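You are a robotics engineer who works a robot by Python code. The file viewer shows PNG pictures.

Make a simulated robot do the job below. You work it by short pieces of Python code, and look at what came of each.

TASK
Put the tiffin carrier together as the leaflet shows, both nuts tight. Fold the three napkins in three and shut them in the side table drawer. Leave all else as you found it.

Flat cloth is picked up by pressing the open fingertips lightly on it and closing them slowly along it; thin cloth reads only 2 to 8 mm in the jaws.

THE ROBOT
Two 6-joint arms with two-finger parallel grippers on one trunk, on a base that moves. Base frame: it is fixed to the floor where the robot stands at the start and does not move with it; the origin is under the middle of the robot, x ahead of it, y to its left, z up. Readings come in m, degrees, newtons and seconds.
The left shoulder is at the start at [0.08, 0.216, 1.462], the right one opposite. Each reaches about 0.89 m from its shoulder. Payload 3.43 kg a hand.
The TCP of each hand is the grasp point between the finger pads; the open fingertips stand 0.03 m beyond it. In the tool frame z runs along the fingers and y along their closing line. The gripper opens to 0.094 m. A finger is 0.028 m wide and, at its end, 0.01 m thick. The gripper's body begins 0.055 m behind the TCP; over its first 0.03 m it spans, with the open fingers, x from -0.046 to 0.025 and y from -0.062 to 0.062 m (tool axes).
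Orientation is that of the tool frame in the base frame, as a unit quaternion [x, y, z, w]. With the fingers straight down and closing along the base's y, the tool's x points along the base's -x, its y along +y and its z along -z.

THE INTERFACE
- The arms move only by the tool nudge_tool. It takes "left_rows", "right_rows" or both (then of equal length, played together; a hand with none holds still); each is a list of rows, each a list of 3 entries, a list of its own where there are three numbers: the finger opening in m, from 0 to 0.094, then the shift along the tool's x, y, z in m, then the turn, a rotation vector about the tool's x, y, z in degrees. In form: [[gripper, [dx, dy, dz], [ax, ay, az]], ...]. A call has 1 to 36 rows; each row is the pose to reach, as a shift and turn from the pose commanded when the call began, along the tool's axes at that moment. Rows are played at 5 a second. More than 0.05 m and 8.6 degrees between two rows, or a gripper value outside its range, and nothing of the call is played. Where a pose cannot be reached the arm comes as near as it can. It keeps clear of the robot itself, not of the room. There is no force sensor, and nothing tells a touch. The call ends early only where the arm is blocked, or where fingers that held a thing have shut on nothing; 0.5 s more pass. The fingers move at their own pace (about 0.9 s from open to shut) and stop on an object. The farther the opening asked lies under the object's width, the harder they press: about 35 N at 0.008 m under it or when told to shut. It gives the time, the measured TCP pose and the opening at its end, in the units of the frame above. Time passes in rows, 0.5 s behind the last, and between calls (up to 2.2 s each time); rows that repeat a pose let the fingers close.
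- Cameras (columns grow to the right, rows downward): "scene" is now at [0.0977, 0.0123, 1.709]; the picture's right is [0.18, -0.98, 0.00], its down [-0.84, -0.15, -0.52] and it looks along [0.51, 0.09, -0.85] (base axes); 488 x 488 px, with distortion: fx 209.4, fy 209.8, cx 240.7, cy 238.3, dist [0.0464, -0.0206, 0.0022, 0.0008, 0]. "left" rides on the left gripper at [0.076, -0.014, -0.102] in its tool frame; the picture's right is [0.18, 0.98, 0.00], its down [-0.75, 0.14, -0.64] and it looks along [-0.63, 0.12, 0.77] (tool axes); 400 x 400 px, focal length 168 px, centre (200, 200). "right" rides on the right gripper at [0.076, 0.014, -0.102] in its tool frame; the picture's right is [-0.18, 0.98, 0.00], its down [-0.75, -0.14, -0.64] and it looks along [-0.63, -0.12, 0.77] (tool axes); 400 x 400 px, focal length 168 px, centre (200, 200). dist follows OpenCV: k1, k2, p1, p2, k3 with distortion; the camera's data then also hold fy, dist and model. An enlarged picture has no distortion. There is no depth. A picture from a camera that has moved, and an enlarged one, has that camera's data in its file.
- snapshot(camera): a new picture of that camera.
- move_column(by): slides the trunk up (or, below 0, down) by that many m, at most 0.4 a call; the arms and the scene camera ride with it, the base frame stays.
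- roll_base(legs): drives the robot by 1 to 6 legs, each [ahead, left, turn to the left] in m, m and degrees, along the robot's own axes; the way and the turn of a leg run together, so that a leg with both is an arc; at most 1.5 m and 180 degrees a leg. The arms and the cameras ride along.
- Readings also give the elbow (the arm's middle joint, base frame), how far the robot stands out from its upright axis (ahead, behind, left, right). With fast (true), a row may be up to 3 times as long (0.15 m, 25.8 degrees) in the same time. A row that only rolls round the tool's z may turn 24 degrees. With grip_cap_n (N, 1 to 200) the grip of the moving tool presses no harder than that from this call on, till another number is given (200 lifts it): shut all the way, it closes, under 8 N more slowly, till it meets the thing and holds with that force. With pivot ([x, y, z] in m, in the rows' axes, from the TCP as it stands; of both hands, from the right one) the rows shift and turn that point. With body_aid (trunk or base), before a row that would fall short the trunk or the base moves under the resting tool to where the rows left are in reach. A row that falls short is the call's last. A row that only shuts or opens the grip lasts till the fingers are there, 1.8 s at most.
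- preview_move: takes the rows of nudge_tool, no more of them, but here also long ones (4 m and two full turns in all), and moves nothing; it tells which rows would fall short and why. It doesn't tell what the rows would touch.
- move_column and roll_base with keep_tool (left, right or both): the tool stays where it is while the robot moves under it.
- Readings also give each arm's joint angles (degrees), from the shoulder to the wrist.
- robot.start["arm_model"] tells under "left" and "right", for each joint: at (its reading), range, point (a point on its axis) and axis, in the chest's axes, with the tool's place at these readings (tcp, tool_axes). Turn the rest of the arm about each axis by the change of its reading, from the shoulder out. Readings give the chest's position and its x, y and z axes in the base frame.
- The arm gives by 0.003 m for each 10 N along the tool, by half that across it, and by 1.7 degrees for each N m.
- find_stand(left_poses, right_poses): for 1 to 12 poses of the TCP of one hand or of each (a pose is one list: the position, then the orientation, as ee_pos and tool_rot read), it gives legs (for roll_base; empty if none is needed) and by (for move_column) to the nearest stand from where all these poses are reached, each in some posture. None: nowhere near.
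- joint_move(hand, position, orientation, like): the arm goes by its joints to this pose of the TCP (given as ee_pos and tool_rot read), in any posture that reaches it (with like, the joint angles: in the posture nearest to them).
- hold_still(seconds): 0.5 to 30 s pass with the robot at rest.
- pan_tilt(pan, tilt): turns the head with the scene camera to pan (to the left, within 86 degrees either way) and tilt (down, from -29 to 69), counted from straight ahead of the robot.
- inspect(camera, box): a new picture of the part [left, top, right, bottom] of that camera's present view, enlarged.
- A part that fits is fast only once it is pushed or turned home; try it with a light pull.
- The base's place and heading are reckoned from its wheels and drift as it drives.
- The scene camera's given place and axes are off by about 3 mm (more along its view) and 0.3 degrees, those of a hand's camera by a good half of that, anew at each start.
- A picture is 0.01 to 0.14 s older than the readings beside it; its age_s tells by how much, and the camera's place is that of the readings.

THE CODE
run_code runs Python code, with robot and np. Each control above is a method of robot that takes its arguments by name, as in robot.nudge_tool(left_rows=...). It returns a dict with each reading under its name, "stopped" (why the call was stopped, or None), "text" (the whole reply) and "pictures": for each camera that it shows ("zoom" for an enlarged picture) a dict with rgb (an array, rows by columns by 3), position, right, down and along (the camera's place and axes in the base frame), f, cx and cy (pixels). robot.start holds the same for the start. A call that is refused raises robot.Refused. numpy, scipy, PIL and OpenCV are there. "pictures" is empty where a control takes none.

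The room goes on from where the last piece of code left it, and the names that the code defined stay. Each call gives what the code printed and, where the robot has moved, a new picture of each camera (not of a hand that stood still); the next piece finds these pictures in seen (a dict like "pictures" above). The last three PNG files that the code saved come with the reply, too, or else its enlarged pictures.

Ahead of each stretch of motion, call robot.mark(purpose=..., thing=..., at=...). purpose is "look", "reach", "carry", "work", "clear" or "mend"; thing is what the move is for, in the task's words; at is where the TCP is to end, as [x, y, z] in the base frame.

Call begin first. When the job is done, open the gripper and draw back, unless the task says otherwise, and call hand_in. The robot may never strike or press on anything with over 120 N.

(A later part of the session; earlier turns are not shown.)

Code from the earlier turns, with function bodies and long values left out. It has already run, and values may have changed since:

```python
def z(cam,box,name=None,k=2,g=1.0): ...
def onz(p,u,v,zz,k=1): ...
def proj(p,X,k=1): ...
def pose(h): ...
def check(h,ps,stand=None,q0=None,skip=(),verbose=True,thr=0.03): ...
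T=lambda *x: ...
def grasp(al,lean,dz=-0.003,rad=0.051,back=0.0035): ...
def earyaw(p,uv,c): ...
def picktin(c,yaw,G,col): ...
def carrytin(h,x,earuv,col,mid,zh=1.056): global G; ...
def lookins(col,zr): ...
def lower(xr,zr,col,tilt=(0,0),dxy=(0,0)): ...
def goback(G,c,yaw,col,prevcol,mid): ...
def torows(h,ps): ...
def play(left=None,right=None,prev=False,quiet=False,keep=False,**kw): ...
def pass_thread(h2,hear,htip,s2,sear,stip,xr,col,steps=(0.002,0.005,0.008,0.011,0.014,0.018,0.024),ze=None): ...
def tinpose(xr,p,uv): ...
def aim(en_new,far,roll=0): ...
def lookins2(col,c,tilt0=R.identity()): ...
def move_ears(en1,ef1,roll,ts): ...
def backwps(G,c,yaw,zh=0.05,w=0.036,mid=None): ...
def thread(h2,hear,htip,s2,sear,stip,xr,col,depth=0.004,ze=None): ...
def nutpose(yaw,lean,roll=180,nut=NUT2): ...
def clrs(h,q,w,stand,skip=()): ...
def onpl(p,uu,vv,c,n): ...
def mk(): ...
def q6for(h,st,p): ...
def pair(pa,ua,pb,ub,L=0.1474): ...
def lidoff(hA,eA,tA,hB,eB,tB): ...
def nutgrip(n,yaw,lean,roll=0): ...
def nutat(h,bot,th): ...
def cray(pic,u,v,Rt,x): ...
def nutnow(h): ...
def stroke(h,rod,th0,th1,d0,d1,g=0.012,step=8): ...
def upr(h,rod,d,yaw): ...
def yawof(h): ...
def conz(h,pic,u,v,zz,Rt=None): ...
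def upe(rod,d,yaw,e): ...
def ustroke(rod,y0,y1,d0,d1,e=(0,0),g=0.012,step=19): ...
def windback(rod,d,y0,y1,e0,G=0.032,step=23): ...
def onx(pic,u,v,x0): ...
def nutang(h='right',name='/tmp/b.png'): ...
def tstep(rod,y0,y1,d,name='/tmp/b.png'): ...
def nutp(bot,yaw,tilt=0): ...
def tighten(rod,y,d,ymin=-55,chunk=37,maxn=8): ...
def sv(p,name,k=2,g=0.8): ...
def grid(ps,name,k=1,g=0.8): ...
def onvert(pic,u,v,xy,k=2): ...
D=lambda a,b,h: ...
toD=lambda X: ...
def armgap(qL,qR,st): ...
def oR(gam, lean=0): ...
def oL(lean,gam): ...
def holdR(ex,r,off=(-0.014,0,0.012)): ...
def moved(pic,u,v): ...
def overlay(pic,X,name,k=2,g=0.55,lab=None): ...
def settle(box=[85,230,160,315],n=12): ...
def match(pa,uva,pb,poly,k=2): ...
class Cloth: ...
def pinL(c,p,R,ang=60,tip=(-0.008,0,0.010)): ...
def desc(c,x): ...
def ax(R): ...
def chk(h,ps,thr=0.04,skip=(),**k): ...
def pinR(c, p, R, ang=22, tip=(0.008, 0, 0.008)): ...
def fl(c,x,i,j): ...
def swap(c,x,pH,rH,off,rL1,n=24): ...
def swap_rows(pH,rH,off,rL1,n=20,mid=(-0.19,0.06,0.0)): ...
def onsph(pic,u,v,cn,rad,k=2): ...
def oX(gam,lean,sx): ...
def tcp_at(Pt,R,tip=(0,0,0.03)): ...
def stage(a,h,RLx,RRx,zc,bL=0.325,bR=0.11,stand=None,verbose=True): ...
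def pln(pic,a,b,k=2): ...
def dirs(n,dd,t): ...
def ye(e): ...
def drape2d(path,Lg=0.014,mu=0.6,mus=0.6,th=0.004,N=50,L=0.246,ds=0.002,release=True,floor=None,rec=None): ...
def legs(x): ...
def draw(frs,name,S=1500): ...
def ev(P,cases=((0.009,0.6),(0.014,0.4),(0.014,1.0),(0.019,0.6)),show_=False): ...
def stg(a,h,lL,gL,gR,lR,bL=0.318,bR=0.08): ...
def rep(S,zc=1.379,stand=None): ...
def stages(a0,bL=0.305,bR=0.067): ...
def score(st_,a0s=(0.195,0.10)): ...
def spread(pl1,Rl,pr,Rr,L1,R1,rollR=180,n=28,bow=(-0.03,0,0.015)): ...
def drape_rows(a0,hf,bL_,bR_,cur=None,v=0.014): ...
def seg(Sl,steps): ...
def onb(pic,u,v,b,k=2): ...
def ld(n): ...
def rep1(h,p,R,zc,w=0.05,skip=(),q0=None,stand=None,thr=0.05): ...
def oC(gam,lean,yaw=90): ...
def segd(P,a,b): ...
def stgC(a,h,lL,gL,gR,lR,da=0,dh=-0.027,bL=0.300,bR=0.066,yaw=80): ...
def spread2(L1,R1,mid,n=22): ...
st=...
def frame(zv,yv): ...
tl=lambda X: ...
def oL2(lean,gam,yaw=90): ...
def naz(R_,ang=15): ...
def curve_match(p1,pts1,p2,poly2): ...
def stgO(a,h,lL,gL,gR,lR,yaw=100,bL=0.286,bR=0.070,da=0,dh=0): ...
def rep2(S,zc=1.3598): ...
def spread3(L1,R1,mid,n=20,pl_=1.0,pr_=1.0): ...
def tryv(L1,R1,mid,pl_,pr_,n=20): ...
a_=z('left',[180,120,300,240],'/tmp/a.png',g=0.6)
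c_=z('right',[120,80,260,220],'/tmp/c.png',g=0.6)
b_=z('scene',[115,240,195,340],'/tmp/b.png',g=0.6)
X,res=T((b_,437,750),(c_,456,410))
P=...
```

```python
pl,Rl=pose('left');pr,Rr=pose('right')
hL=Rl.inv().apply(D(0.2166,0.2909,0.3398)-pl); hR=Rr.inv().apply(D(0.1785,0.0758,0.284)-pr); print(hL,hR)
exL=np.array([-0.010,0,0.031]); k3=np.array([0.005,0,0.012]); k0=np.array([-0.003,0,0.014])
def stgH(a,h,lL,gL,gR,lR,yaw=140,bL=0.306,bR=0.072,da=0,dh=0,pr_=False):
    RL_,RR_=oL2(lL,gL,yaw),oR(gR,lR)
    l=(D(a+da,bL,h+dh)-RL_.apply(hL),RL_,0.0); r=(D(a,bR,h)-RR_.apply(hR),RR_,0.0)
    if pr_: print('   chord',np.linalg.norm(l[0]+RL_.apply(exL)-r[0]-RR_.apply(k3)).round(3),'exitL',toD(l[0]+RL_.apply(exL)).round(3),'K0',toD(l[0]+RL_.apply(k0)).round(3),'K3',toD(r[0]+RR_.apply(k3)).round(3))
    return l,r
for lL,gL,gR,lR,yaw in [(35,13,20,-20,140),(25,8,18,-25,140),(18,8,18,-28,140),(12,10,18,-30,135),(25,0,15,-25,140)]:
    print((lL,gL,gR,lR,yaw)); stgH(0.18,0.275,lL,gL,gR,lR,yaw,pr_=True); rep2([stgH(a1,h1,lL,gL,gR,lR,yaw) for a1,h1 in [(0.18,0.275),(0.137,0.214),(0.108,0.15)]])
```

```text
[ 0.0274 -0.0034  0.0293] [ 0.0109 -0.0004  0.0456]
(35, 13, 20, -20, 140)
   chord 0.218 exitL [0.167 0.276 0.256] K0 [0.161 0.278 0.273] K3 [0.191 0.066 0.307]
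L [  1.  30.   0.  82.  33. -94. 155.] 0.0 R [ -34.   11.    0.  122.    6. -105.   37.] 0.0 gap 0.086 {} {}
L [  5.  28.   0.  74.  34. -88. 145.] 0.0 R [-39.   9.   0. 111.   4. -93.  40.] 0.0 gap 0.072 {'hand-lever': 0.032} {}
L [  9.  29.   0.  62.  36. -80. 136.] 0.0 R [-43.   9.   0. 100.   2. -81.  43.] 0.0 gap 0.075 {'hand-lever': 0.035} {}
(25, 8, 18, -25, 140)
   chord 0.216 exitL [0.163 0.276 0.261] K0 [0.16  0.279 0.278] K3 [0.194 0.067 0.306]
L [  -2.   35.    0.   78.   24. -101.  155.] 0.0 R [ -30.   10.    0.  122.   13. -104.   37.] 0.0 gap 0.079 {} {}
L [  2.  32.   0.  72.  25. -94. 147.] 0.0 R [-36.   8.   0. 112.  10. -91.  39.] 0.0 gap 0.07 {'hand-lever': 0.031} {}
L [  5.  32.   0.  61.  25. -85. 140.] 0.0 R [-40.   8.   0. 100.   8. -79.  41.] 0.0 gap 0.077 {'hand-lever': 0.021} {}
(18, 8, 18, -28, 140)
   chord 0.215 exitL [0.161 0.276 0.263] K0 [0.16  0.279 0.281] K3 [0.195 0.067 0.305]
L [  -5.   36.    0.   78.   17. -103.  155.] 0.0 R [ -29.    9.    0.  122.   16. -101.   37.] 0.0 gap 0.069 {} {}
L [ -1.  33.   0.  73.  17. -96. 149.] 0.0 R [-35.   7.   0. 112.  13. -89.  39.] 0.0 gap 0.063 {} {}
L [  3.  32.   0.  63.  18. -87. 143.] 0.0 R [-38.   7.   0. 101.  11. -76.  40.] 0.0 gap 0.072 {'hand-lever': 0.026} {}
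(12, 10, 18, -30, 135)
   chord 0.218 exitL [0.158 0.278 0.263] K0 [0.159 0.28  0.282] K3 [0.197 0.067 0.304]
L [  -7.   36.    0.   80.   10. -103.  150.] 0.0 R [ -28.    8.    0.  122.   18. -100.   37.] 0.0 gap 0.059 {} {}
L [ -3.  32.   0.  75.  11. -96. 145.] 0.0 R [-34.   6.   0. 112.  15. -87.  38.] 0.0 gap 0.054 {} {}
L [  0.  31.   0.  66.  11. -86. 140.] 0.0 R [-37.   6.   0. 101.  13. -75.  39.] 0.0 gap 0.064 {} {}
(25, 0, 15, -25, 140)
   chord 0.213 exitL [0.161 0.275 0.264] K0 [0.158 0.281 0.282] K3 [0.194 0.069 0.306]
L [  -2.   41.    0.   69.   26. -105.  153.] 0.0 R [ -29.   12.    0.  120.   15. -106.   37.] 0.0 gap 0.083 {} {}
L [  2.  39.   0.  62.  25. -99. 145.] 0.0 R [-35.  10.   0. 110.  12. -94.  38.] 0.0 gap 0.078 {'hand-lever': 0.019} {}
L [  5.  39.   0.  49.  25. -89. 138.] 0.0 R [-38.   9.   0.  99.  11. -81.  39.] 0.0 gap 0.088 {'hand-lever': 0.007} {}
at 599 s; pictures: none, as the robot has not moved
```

```python
tipL=hL.copy(); tipR=hR.copy()
S1=stgH(0.172,0.282,26,12,19,-24,yaw=122,da=0.004,dh=0.036,bL=0.300,pr_=True); S2=stgH(0.175,0.272,18,10,18,-27,yaw=136,bL=0.306,pr_=True)
a,b=seg([S1,S2],[5,5])
print([round(float(np.linalg.norm(l[0]+l[1].apply(exL)-r[0]-r[1].apply(k3))),3) for l,r in zip(a,b)])
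Qa,_,_=check('left',a,thr=0.06);Qb,_,_=check('right',b,thr=0.06); print([armgap(x,y,st) for x,y in zip(Qa,Qb)])
r=robot.preview_move(left_rows=torows('left',a),right_rows=torows('right',b)); print(r['text'])
if 'every row is in reach' in r['text']:
    robot.mark(purpose='work',thing='orange napkin',at=S2[0][0].tolist())
    play(left=a,right=b)
```

```text
chord 0.215 exitL [0.152 0.278 0.299] K0 [0.15  0.278 0.317] K3 [0.185 0.067 0.313]
   chord 0.218 exitL [0.155 0.278 0.258] K0 [0.154 0.28  0.277] K3 [0.19  0.067 0.302]
[0.212, 0.212, 0.213, 0.213, 0.215, 0.215, 0.215, 0.216, 0.217, 0.218]
left 10 rows, ik err 0.0 q end [  -4.   34.    0.   81.   16. -102.  151.] min [  -4.   33.    0.   81.   16. -104.  125.] max [  -1.   34.    0.   88.   31. -100.  151.] step 4.0
   near: {}
right 10 rows, ik err 0.0 q end [ -30.    9.    0.  122.   15. -101.   38.] min [ -34.    9.    0.  122.    7. -106.   37.] max [ -30.   12.    0.  122.   15. -101.   38.] step 1.0
   near: {('hand', 'rodR'): (0.057, 9)}
[0.069, 0.071, 0.072, 0.074, 0.075, 0.073, 0.071, 0.069, 0.067, 0.065]
every row is in reach
left 10 rows; off mm [ 0.8 -0.5  0.5] deg [-0.38 -0.21 -0.31] w 0.0016
right 10 rows; off mm [ 0.3 -0.1 -0.1] deg [-0.12  0.07 -0.23] w 0.002
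at 601 s; pictures: scene, right, left
```

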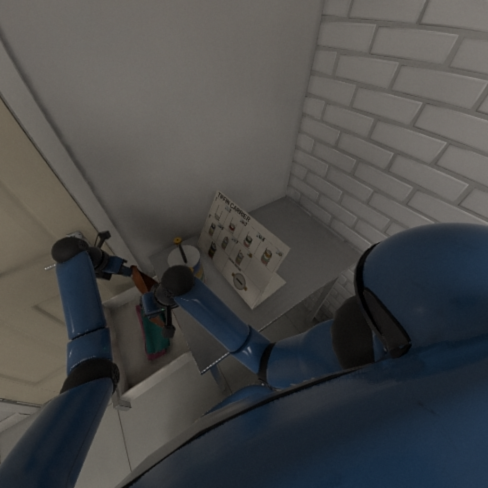

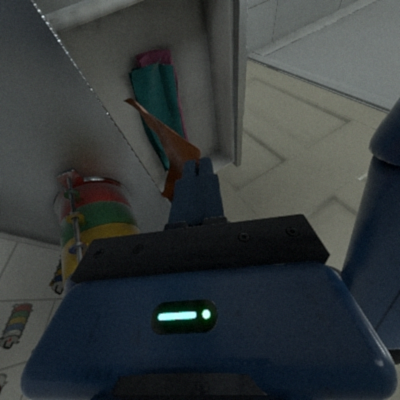

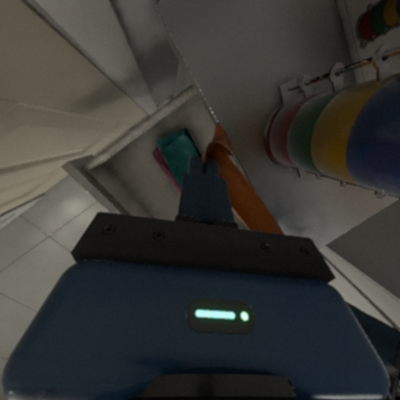

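```python
a_=z('left',[130,40,370,280],'/tmp/a.png',g=0.6); c_=z('right',[120,60,280,220],'/tmp/c.png',g=0.6); b_=z('scene',[100,255,210,365],'/tmp/b.png',g=0.6)
```

```text
at 602 s; pictures: a.png, c.png, b.png
```

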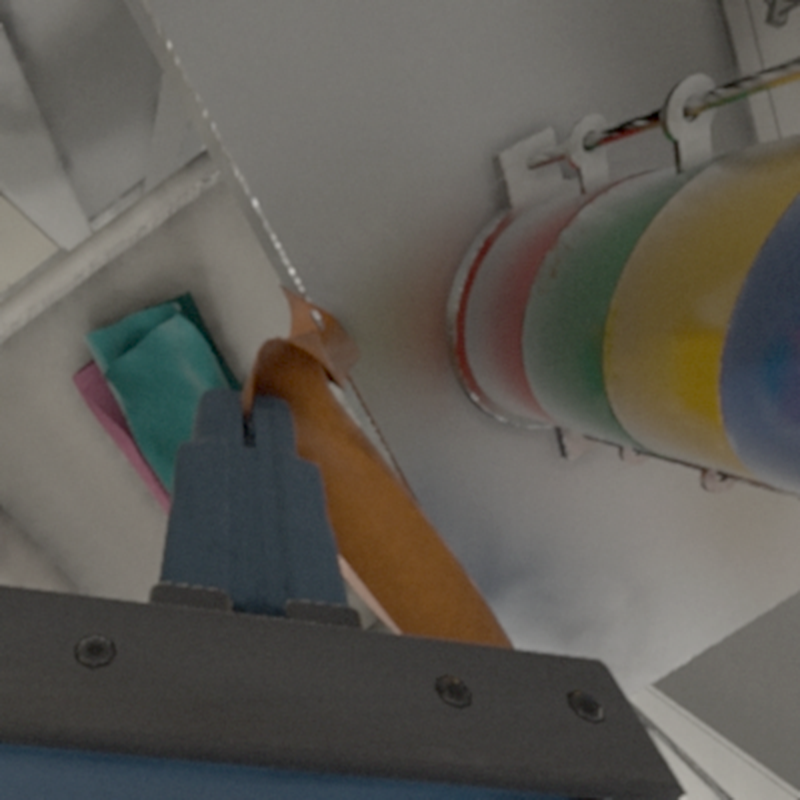

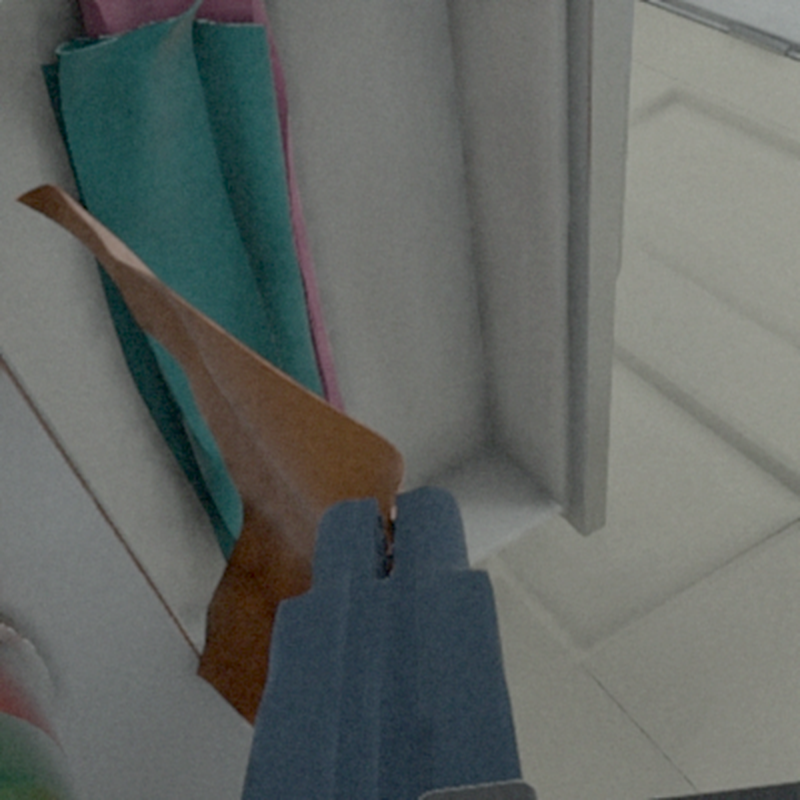

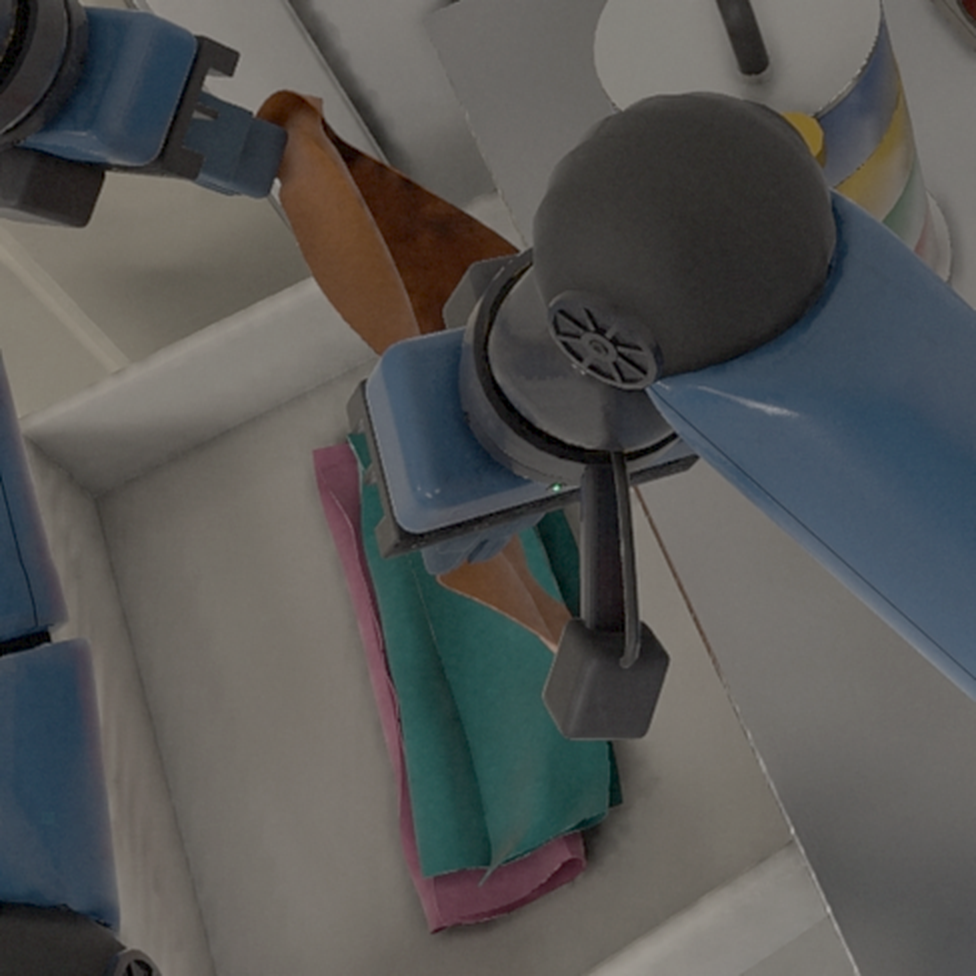

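```python
a_=z('left',[185,105,255,175],'/tmp/a.png',g=0.6); c_=z('right',[140,150,200,210],'/tmp/c.png',g=0.5)
pl,Rl=pose('left')
for bb in (0.22,0.25,0.28,0.31):
    print(bb,[np.round(proj(p,D(0.235,bb,hh),2)).tolist() for p in (a_,c_) for hh in (0.12,0.09)])
```

```text
0.22 [[[620.0, 619.0]], [[552.0, 593.0]], [[159.0, 404.0]], [[96.0, 289.0]]]
0.25 [[[530.0, 453.0]], [[467.0, 441.0]], [[233.0, 514.0]], [[172.0, 402.0]]]
0.28 [[[432.0, 273.0]], [[376.0, 276.0]], [[299.0, 610.0]], [[238.0, 501.0]]]
0.31 [[[326.0, 76.0]], [[277.0, 98.0]], [[356.0, 695.0]], [[297.0, 589.0]]]
at 602 s; pictures: a.png, c.png
```

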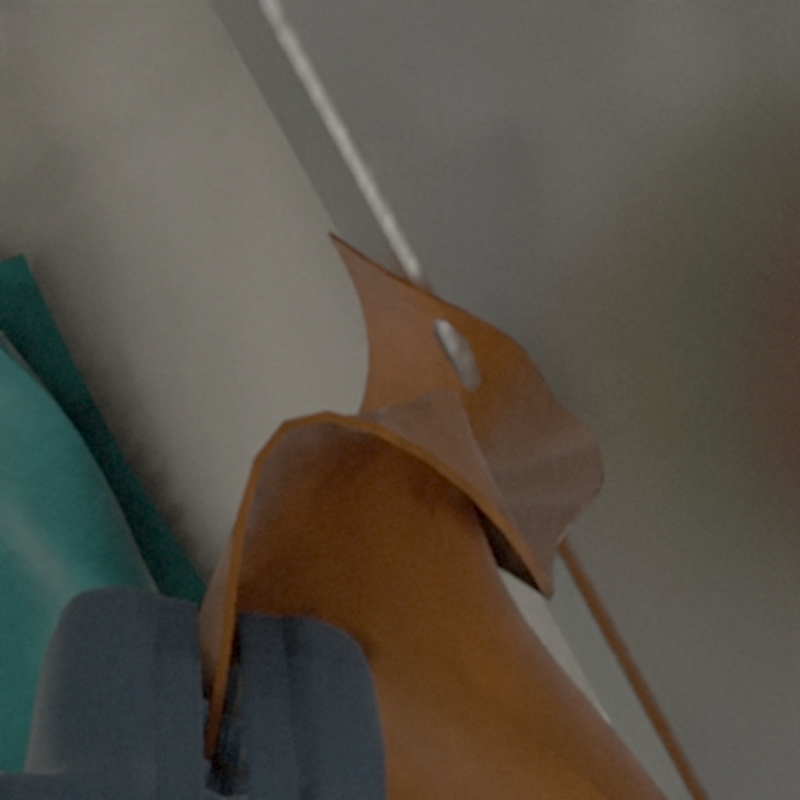

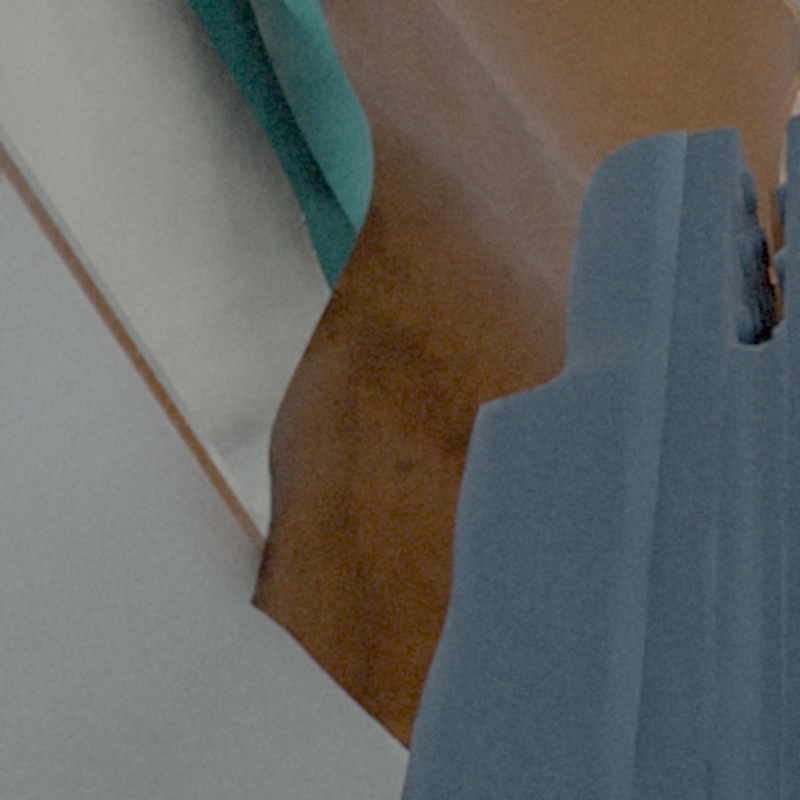

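```python
S3=stgH(0.138,0.272,16,10,18,-27,yaw=138,bL=0.308,da=-0.008,pr_=True)
a,b=seg([S3],[4])
Qa,_,_=check('left',a,thr=0.06);Qb,_,_=check('right',b,thr=0.06); print([armgap(x,y,st) for x,y in zip(Qa,Qb)])
robot.mark(purpose='work',thing='orange napkin',at=S3[0][0].tolist())
play(left=a,right=b)
```

```text
chord 0.22 exitL [0.11  0.279 0.259] K0 [0.11  0.281 0.277] K3 [0.153 0.067 0.302]
left 4 rows, ik err 0.0 q end [  -0.   34.    0.   82.   15. -104.  149.] min [  -3.   34.    0.   81.   15. -104.  149.] max [  -0.   34.    0.   82.   16. -103.  150.] step 1.0
   near: {('hand', 'lever'): (0.057, 3)}
right 4 rows, ik err 0.0 q end [ -35.   12.    0.  118.   12. -100.   41.] min [ -35.   10.    0.  118.   12. -101.   39.] max [ -31.   12.    0.  121.   14. -100.   41.] step 1.0
   near: {}
[0.062, 0.058, 0.055, 0.051]
left 4 rows; off mm [-1.  -1.2 -0.6] deg [-0.11 -0.17  0.04] w 0.0016
right 4 rows; off mm [-1.   0.3 -0.3] deg [ 0.04 -0.18  0.37] w 0.002
at 603 s; pictures: scene, right, left
```

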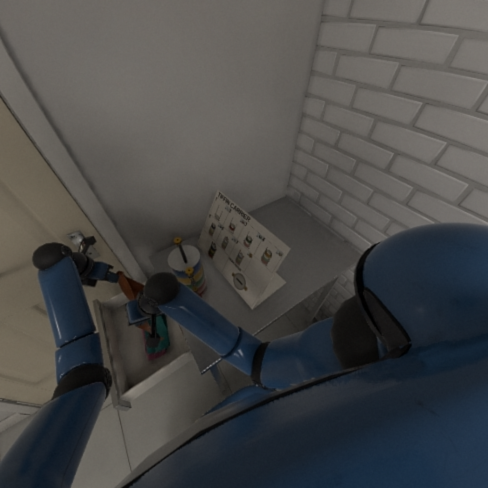

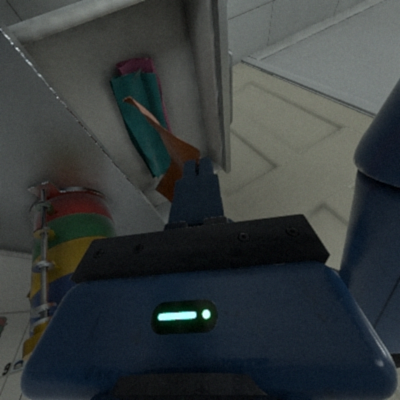

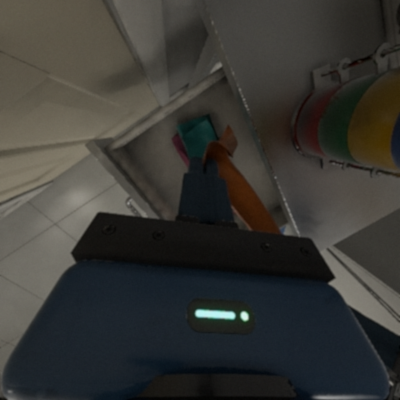

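```python
a_=z('left',[160,70,300,210],'/tmp/a.png',g=0.6); c_=z('right',[110,70,260,220],'/tmp/c.png',g=0.6); b_=z('scene',[90,255,200,365],'/tmp/b.png',g=0.6)
```

```text
at 604 s; pictures: a.png, c.png, b.png
```

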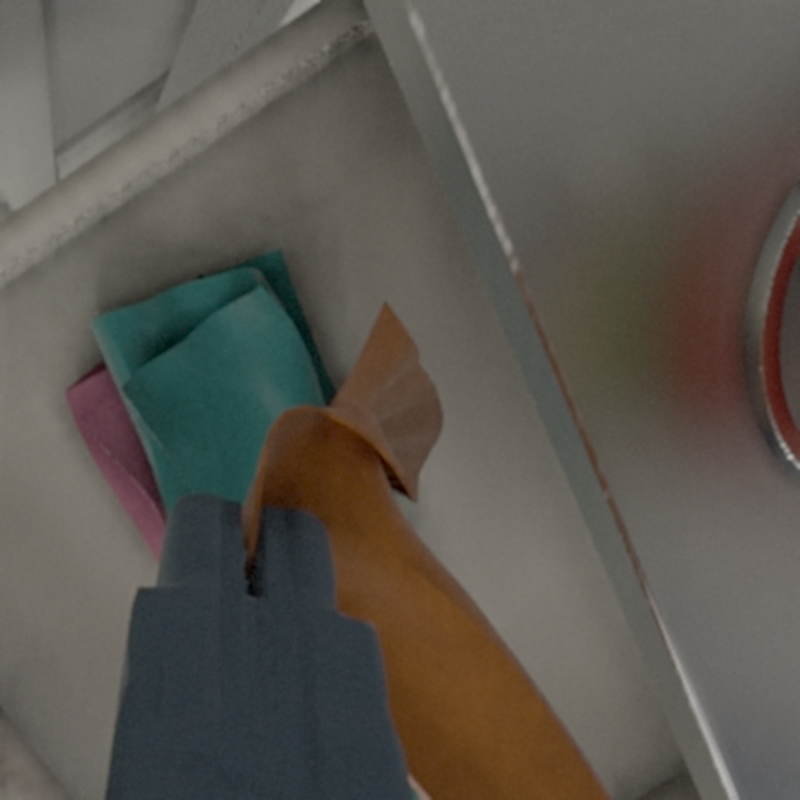

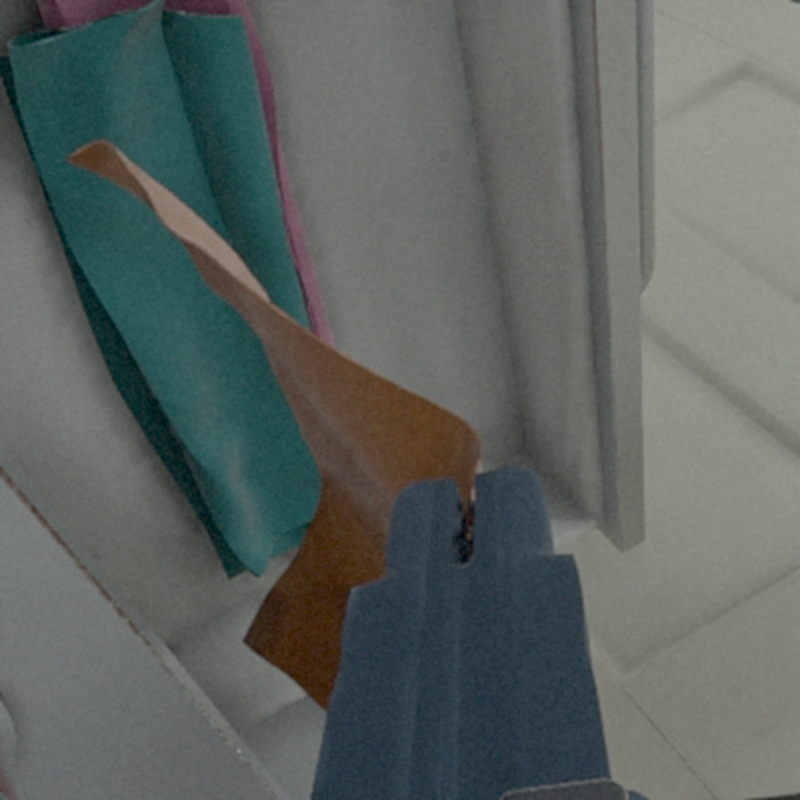

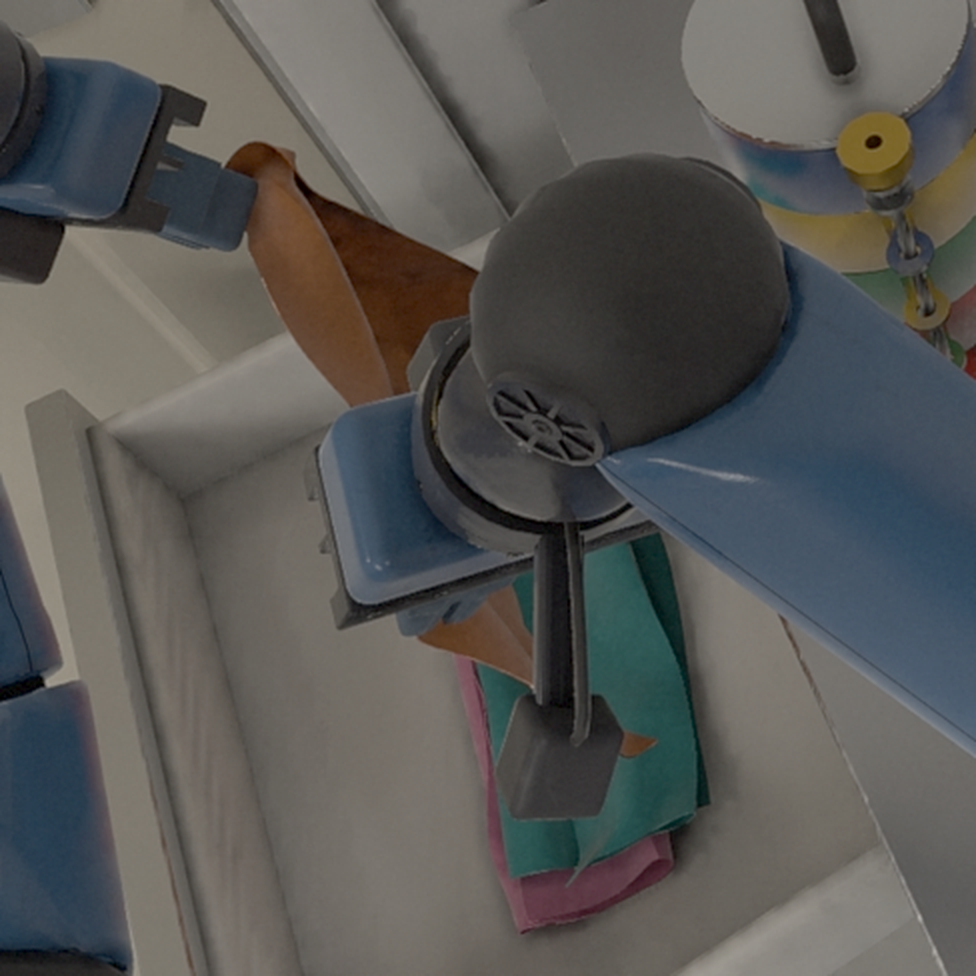

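```python
X,res=T((a_,387,303),(c_,244,641)); print('K1',toD(X).round(3),res)
X,res=T((b_,657,740),(c_,68,160)); print('K2',toD(X).round(3),res)
print('e1 (scene pts to left cam)')
P=match(b_,[(240,150),(265,143),(293,152),(300,182),(330,200),(400,232),(470,265)],a_,[(247,560),(250,500),(265,440),(290,412),(330,410),(380,450),(415,500),(420,470),(442,410),(420,360),(387,303)]); print([toD(x).round(3) for x in P])
```

```text
K1 [0.203 0.284 0.092] [0.0001921349001652826, 0.00019213490016507602]
K2 [0.168 0.093 0.056] [0.0009940235302265778, 0.0009940235302265412]
e1 (scene pts to left cam)
(240, 150) [0.4366 0.2182 0.978 ] 0.0
(265, 143) [0.449  0.2078 0.9885] 0.0
(293, 152) [0.4552 0.2082 0.9772] 0.0
(300, 182) [0.4531 0.2004 0.9675] 0.0
(330, 200) [0.4588 0.1983 0.9527] 0.0
(400, 232) [0.4739 0.196  0.9193] 0.0001
(470, 265) [0.4874 0.2036 0.8691] 0.0
[array([0.133, 0.304, 0.278]), array([0.145, 0.293, 0.289]), array([0.151, 0.292, 0.277]), array([0.148, 0.285, 0.267]), array([0.153, 0.282, 0.253]), array([0.168, 0.278, 0.219]), array([0.182, 0.284, 0.169])]
at 604 s; pictures: none, as the robot has not moved
```

```python
S4=stgH(0.145,0.262,15,10,18,-27,yaw=138,bL=0.305,da=-0.012,dh=-0.024,pr_=True)
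S5=stgH(0.178,0.256,14,10,18,-27,yaw=138,bL=0.304,da=-0.014,dh=-0.030,pr_=True)
a,b=seg([S4,S5],[3,3])
Qa,_,_=check('left',a,thr=0.06);Qb,_,_=check('right',b,thr=0.06); print([armgap(x,y,st) for x,y in zip(Qa,Qb)])
```

```text
chord 0.224 exitL [0.113 0.276 0.226] K0 [0.113 0.278 0.244] K3 [0.16  0.067 0.292]
   chord 0.225 exitL [0.144 0.275 0.214] K0 [0.144 0.277 0.232] K3 [0.193 0.067 0.286]
left 6 rows, ik err 0.0 q end [ -5.  32.   0.  77.  12. -97. 151.] min [  -5.   32.    0.   77.   12. -102.  148.] max [ -1.  33.   0.  81.  15. -97. 151.] step 2.0
   near: {('hand', 'lever'): (0.058, 0)}
right 6 rows, ik err 0.0 q end [-30.   8.   0. 120.  15. -99.  36.] min [-35.   8.   0. 118.  12. -99.  36.] max [-30.  11.   0. 120.  15. -98.  41.] step 2.0
   near: {('hand', 'rodR'): (0.052, 5)}
[0.052, 0.052, 0.053, 0.057, 0.06, 0.064]
at 604 s; pictures: none, as the robot has not moved
```

```python
exR=np.array([-0.014,0,0.012])
def chord(l,r): return round(float(np.linalg.norm(l[0]+l[1].apply(exL)-r[0]-r[1].apply(exR))),4)
print(chord(*S3),chord(*S4),chord(*S5))
# measured top edge e2
Pl=pose('left')[0]+pose('left')[1].apply(exL); Pr=pose('right')[0]+pose('right')[1].apply(exR)
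print(np.round(proj(b_,Pl,2)),np.round(proj(b_,Pr,2)),[np.round(proj(b_,Pl+(Pr-Pl)*t,2)) for t in (0.2,0.4)])
S4=stgH(0.145,0.262,15,10,18,-27,yaw=138,bL=0.301,da=-0.008,dh=-0.024); S5=stgH(0.178,0.256,14,10,18,-25,yaw=138,bL=0.300,da=-0.010,dh=-0.030)
print(chord(*S4),chord(*S5))
```

```text
0.2044 0.2095 0.2111
[[212. 254.]] [[420. 541.]] [array([[248., 303.]]), array([[286., 356.]])]
0.2049 0.2065
at 604 s; pictures: none, as the robot has not moved
```

```python
S4=stgH(0.145,0.262,15,10,18,-26,yaw=138,bL=0.299,da=-0.008,dh=-0.024); S5=stgH(0.178,0.256,14,10,18,-24,yaw=138,bL=0.296,da=-0.008,dh=-0.030)
a,b=seg([S4,S5],[3,3]); print([chord(l,r) for l,r in zip(a,b)])
Qa,_,_=check('left',a,thr=0.05);Qb,_,_=check('right',b,thr=0.05); print([armgap(x,y,st) for x,y in zip(Qa,Qb)])
robot.mark(purpose='work',thing='orange napkin',at=S5[0][0].tolist())
play(left=a,right=b)
```

```text
[0.2027, 0.2027, 0.2031, 0.2029, 0.2027, 0.2025]
left 6 rows, ik err 0.0 q end [ -6.  31.   0.  79.  12. -97. 151.] min [  -6.   31.    0.   79.   12. -103.  149.] max [ -1.  33.   0.  81.  15. -97. 151.] step 1.0
   near: {}
right 6 rows, ik err 0.0 q end [ -31.    9.    0.  120.   12. -101.   37.] min [ -35.    9.    0.  118.   12. -101.   37.] max [-31.  11.   0. 120.  12. -99.  41.] step 1.0
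   near: {}
[0.05, 0.049, 0.048, 0.05, 0.052, 0.055]
left 6 rows; off mm [0.9 0.7 0.1] deg [0.1  0.34 0.08] w 0.0016
right 6 rows; off mm [-0.1 -0.6 -0.3] deg [-0.17  0.13 -0.39] w 0.002
at 606 s; pictures: scene, right, left
```

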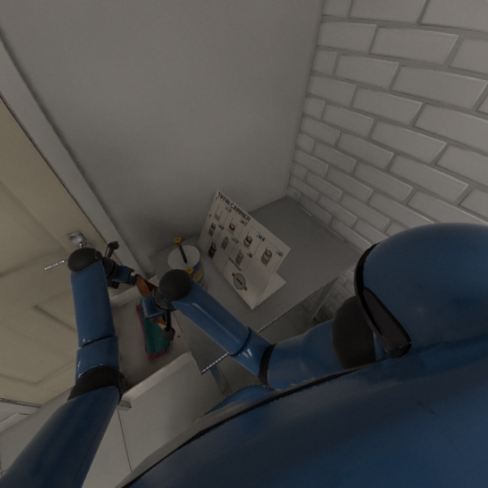

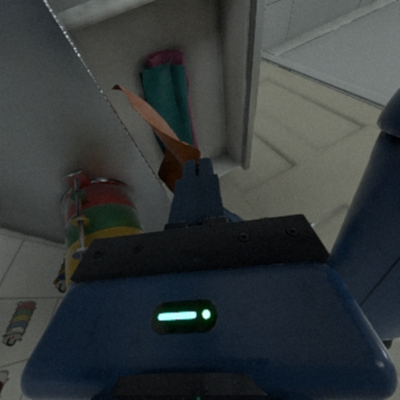

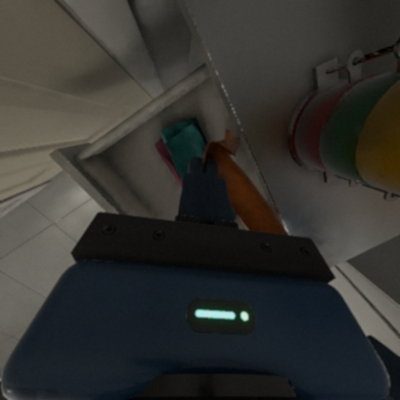

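```python
a_=z('left',[150,70,290,210],'/tmp/a.png',g=0.55); c_=z('right',[110,70,260,220],'/tmp/c.png',g=0.55); b_=z('scene',[100,255,210,365],'/tmp/b.png',g=0.6)
```

```text
at 608 s; pictures: a.png, c.png, b.png
```

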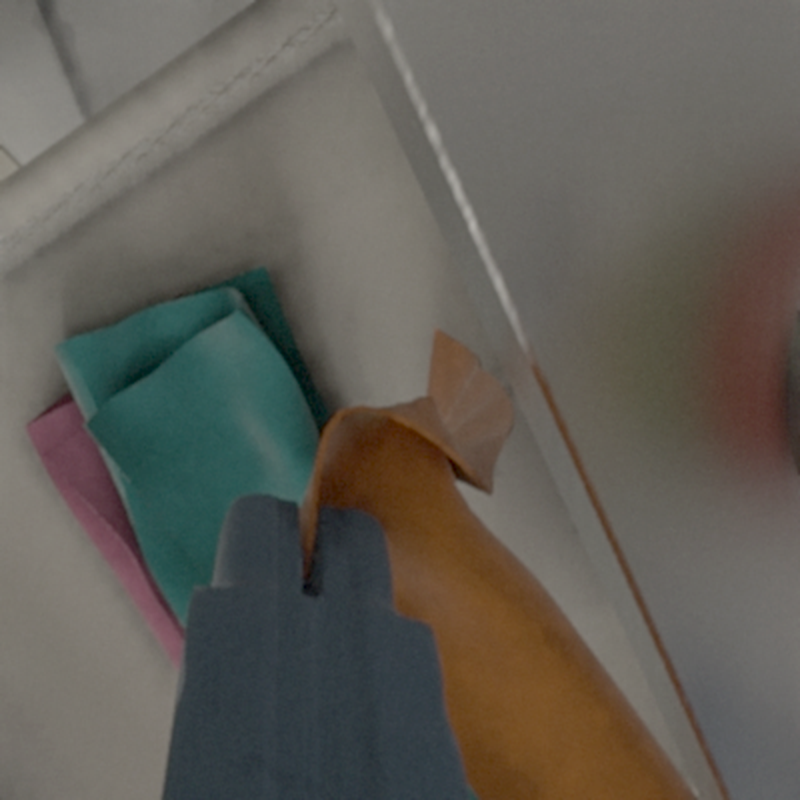

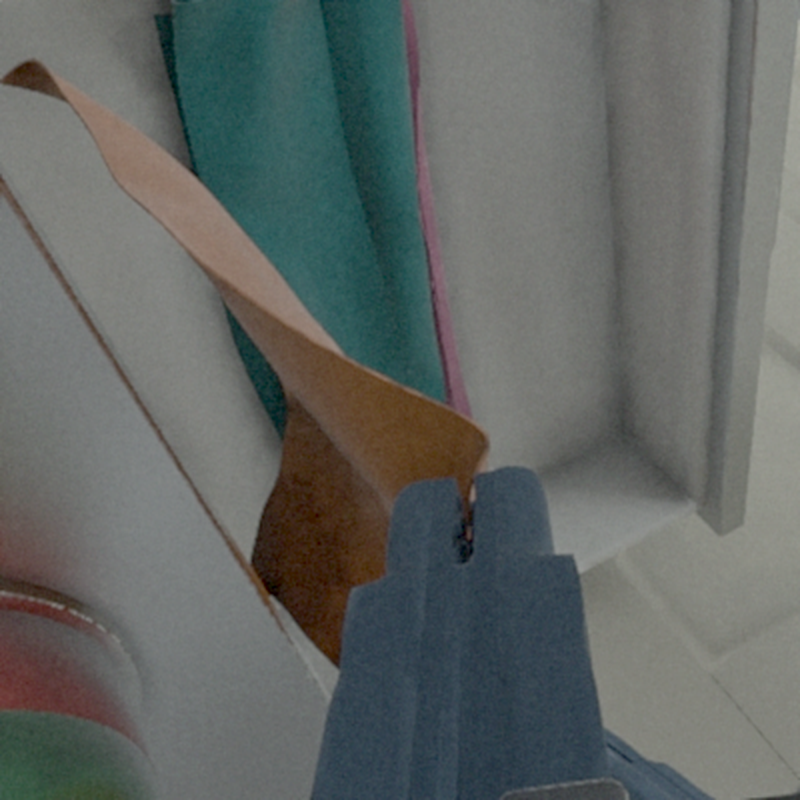

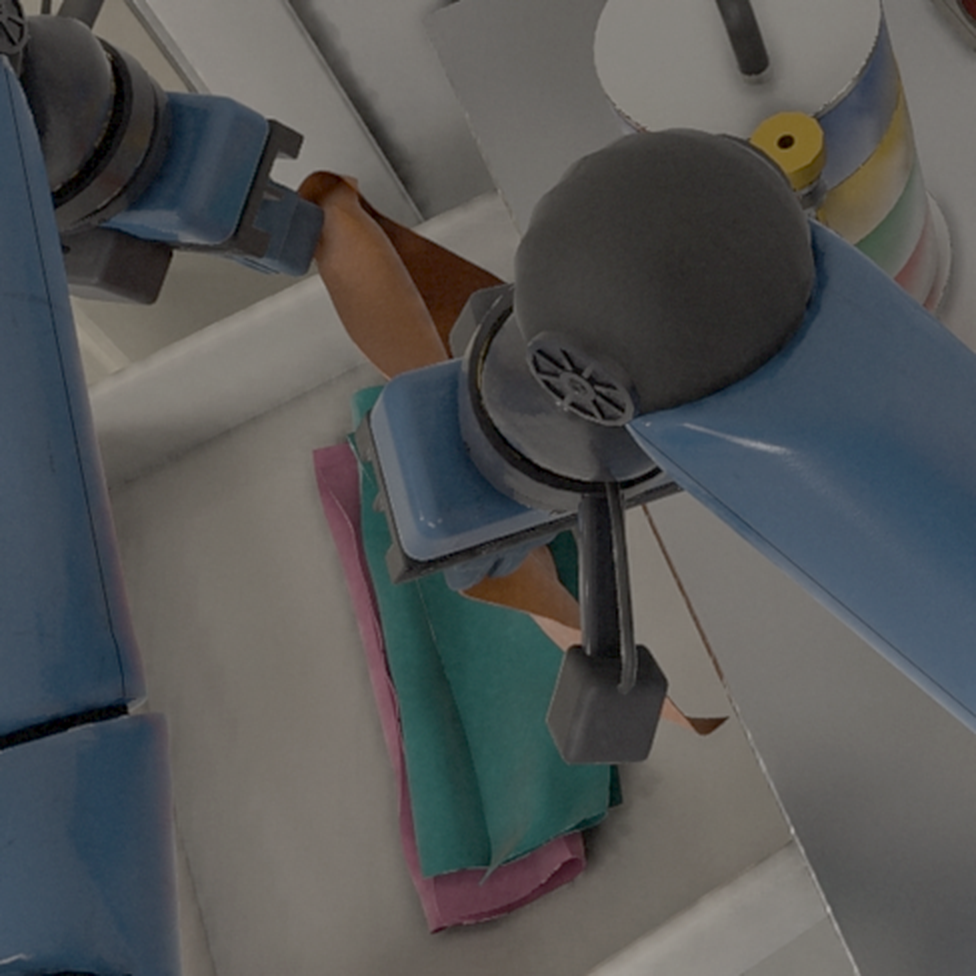

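```python
X,res=T((b_,729,717),(c_,0,83)); print('K2',toD(X).round(3),res)
X,res=T((a_,438,328),(c_,268,590)); print('K1?',toD(X).round(3),res)
P=match(a_,[(438,328)],c_,[(285,440),(262,510),(250,565),(268,592),(300,630),(338,665)]); print([toD(x).round(3) for x in P])
for hh in (0.05,0.06,0.07): print(hh,toD(onz(a_,438,328,0.7+hh,2)).round(3),[toD(onz(c_,u,v,0.7+hh,2)).round(3) for u,v in [(70,105),(120,185),(210,278),(287,400),(262,510),(250,565)]])
```

```text
K2 [0.227 0.066 0.046] [0.0030896698121269657, 0.0030896698121270906]
K1? [0.231 0.272 0.065] [0.003216787354253437, 0.0032167873542533424]
(438, 328) [0.5388 0.1935 0.7435] 0.0001
[array([0.232, 0.268, 0.043])]
0.05 [0.231 0.269 0.05 ] [array([0.21 , 0.074, 0.05 ]), array([0.208, 0.099, 0.05 ]), array([0.194, 0.138, 0.05 ]), array([0.188, 0.196, 0.05 ]), array([0.218, 0.242, 0.05 ]), array([0.236, 0.268, 0.05 ])]
0.06 [0.229 0.271 0.06 ] [array([0.21 , 0.071, 0.06 ]), array([0.208, 0.095, 0.06 ]), array([0.195, 0.132, 0.06 ]), array([0.188, 0.189, 0.06 ]), array([0.218, 0.233, 0.06 ]), array([0.235, 0.259, 0.06 ])]
0.07 [0.226 0.272 0.07 ] [array([0.21 , 0.067, 0.07 ]), array([0.208, 0.09 , 0.07 ]), array([0.196, 0.127, 0.07 ]), array([0.189, 0.182, 0.07 ]), array([0.218, 0.225, 0.07 ]), array([0.235, 0.249, 0.07 ])]
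at 608 s; pictures: none, as the robot has not moved
```

```python
S6=stgH(0.172,0.236,14,10,18,-24,yaw=138,bL=0.297,da=-0.008,dh=-0.030)
S7=stgH(0.128,0.214,14,10,18,-24,yaw=136,bL=0.298,da=-0.008,dh=-0.028)
a,b=seg([S6,S7],[3,5]); print([chord(l,r) for l,r in zip(a,b)])
Qa,_,_=check('left',a,thr=0.05);Qb,_,_=check('right',b,thr=0.05); print([armgap(x,y,st) for x,y in zip(Qa,Qb)])
robot.mark(purpose='work',thing='orange napkin',at=S7[0][0].tolist())
play(left=a,right=b)
```

```text
[0.2033, 0.2033, 0.2034, 0.2036, 0.2038, 0.204, 0.2043, 0.2045]
left 8 rows, ik err 0.0 q end [ -0.  29.   0.  75.  13. -93. 143.] min [ -6.  29.   0.  75.  12. -96. 143.] max [ -0.  31.   0.  78.  13. -93. 151.] step 1.0
   near: {}
right 8 rows, ik err 0.0 q end [-38.   9.   0. 111.   8. -91.  40.] min [ -38.    8.    0.  111.    8. -100.   36.] max [-32.   9.   0. 119.  12. -91.  40.] step 1.0
   near: {}
[0.053, 0.054, 0.054, 0.052, 0.049, 0.047, 0.044, 0.042]
left 8 rows; off mm [-0.6  0.1  0. ] deg [-0.25 -0.2   0.33] w 0.0016
right 8 rows; off mm [-0.1  0.5 -0.1] deg [ 0.2  -0.04  0.17] w 0.002
at 610 s; pictures: scene, right, left
```

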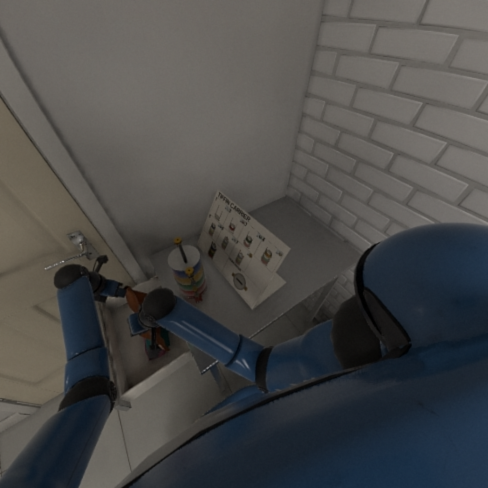

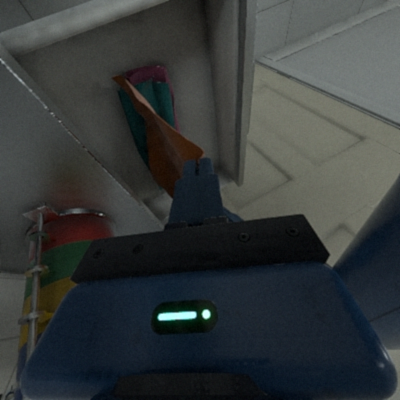

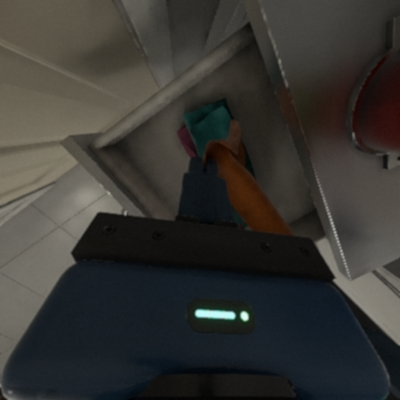

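```python
a_=z('left',[150,60,310,220],'/tmp/a.png',g=0.55); c_=z('right',[80,50,250,220],'/tmp/c.png',g=0.55); b_=z('scene',[100,265,200,365],'/tmp/b.png',g=0.6)
```

```text
at 610 s; pictures: a.png, c.png, b.png
```

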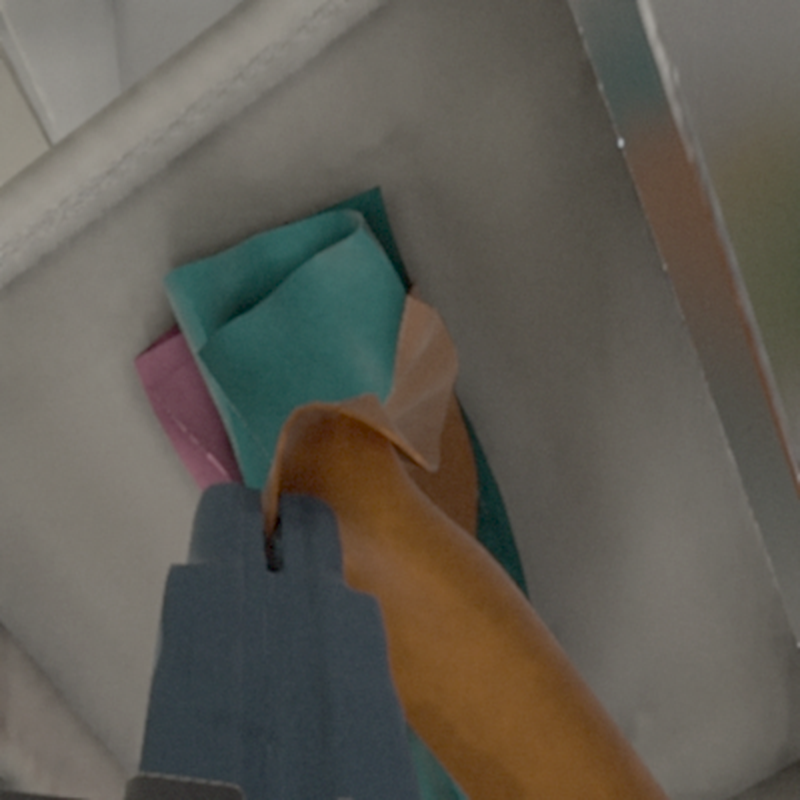

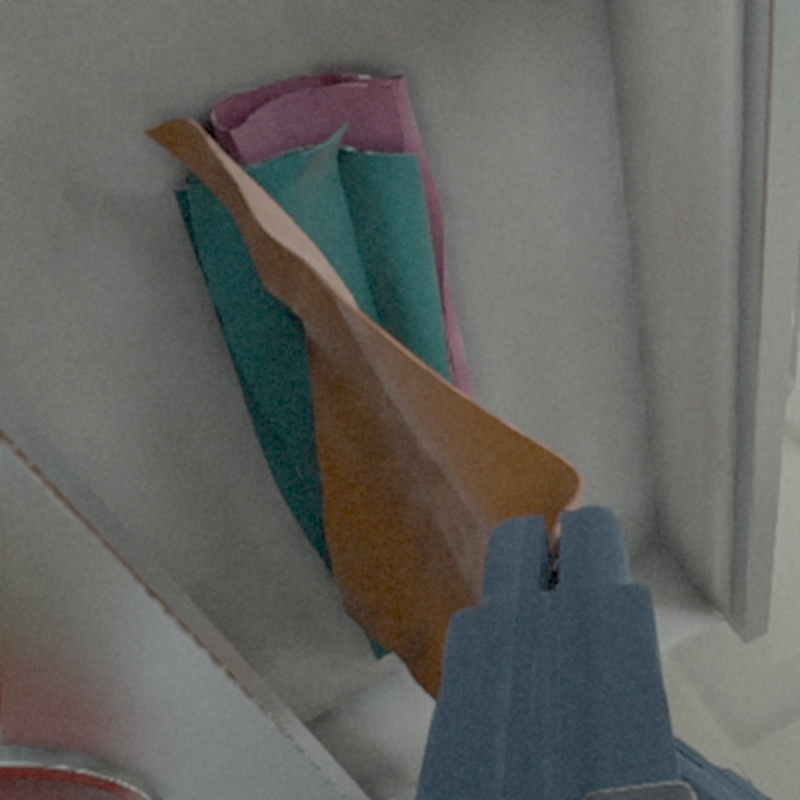

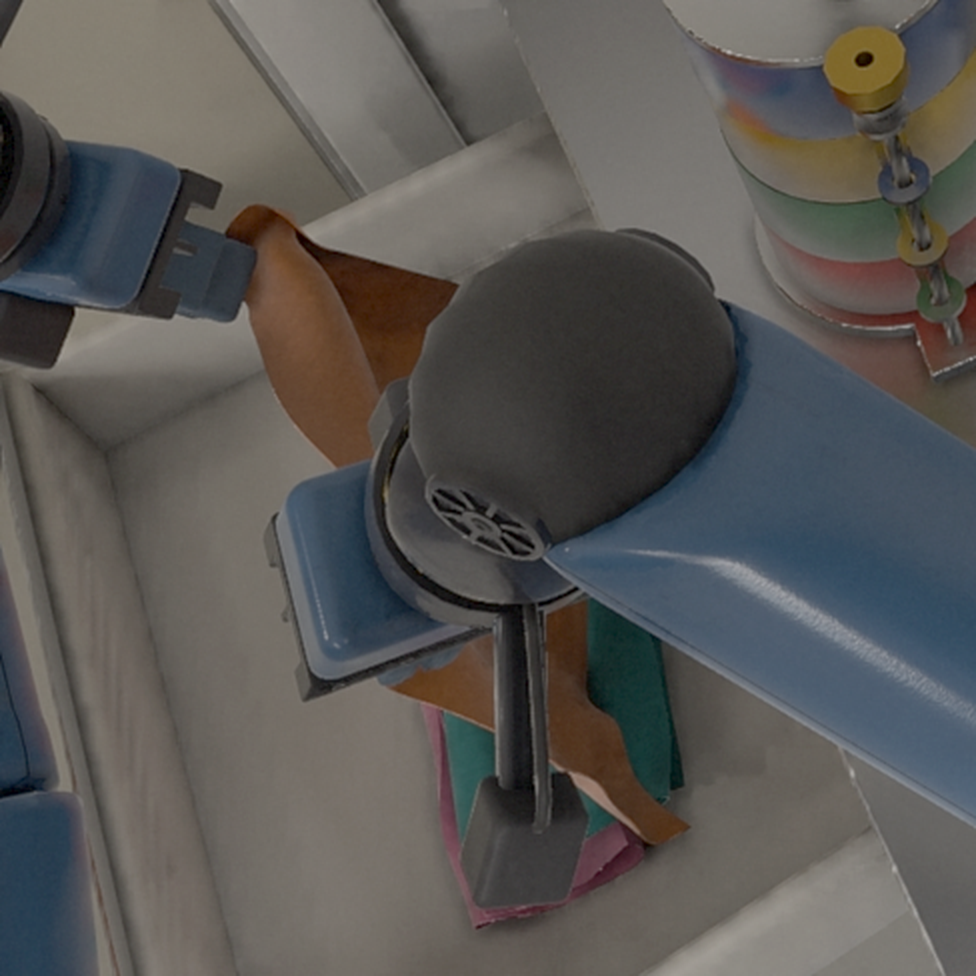

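```python
X,res=T((b_,691,828),(c_,146,132)); print('K2',toD(X).round(3),res)
P=match(a_,[(412,287),(478,480),(472,430)],c_,[(305,325),(315,420),(322,520),(345,610),(392,652),(436,698)]); print([toD(x).round(3) for x in P])
print('bottom edge'); P=match(b_,[(660,805),(625,755),(612,720),(588,695),(586,650),(587,610)],c_,[(146,132),(190,170),(235,222),(265,288),(305,325),(315,420),(322,520),(345,610)]); print([toD(x).round(3) for x in P])
for hh in (0.025,0.035): print(hh,toD(onz(a_,412,287,0.7+hh,2)).round(3),[toD(onz(c_,u,v,0.7+hh,2)).round(3) for u,v in [(235,222),(265,288),(305,325),(315,420),(322,520),(345,610),(392,652)]])
```

```text
K2 [0.169 0.059 0.007] [0.00044727114538011345, 0.000447271145380222]
(412, 287) [0.5026 0.1984 0.7022] 0.0001
(478, 480) [0.4964 0.1295 0.72  ] 0.0001
(472, 430) [0.4992 0.1484 0.7242] 0.0001
[array([0.197, 0.277, 0.002]), array([0.183, 0.209, 0.02 ]), array([0.188, 0.228, 0.024])]
bottom edge
(660, 805) [ 0.4897 -0.0055  0.702 ] 0.0001
(625, 755) [0.4829 0.017  0.7094] 0.0002
(612, 720) [0.4804 0.0356 0.7039] 0.0001
(588, 695) [0.4719 0.0548 0.6928] 0.0001
(586, 650) [0.474  0.0775 0.6849] 0.0001
(587, 610) [0.479  0.0922 0.69  ] 0.0001
[array([0.161, 0.076, 0.002]), array([0.157, 0.099, 0.009]), array([0.157, 0.118, 0.004]), array([ 0.15 ,  0.138, -0.007]), array([ 0.155,  0.16 , -0.015]), array([ 0.162,  0.174, -0.01 ])]
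0.025 [0.191 0.28  0.025] [array([0.157, 0.084, 0.025]), array([0.158, 0.106, 0.025]), array([0.151, 0.123, 0.025]), array([0.164, 0.16 , 0.025]), array([0.183, 0.206, 0.025]), array([0.196, 0.262, 0.025]), array([0.187, 0.307, 0.025])]
0.035 [0.188 0.281 0.035] [array([0.157, 0.08 , 0.035]), array([0.158, 0.101, 0.035]), array([0.152, 0.118, 0.035]), array([0.164, 0.153, 0.035]), array([0.182, 0.198, 0.035]), array([0.195, 0.252, 0.035]), array([0.186, 0.296, 0.035])]
at 610 s; pictures: none, as the robot has not moved
```

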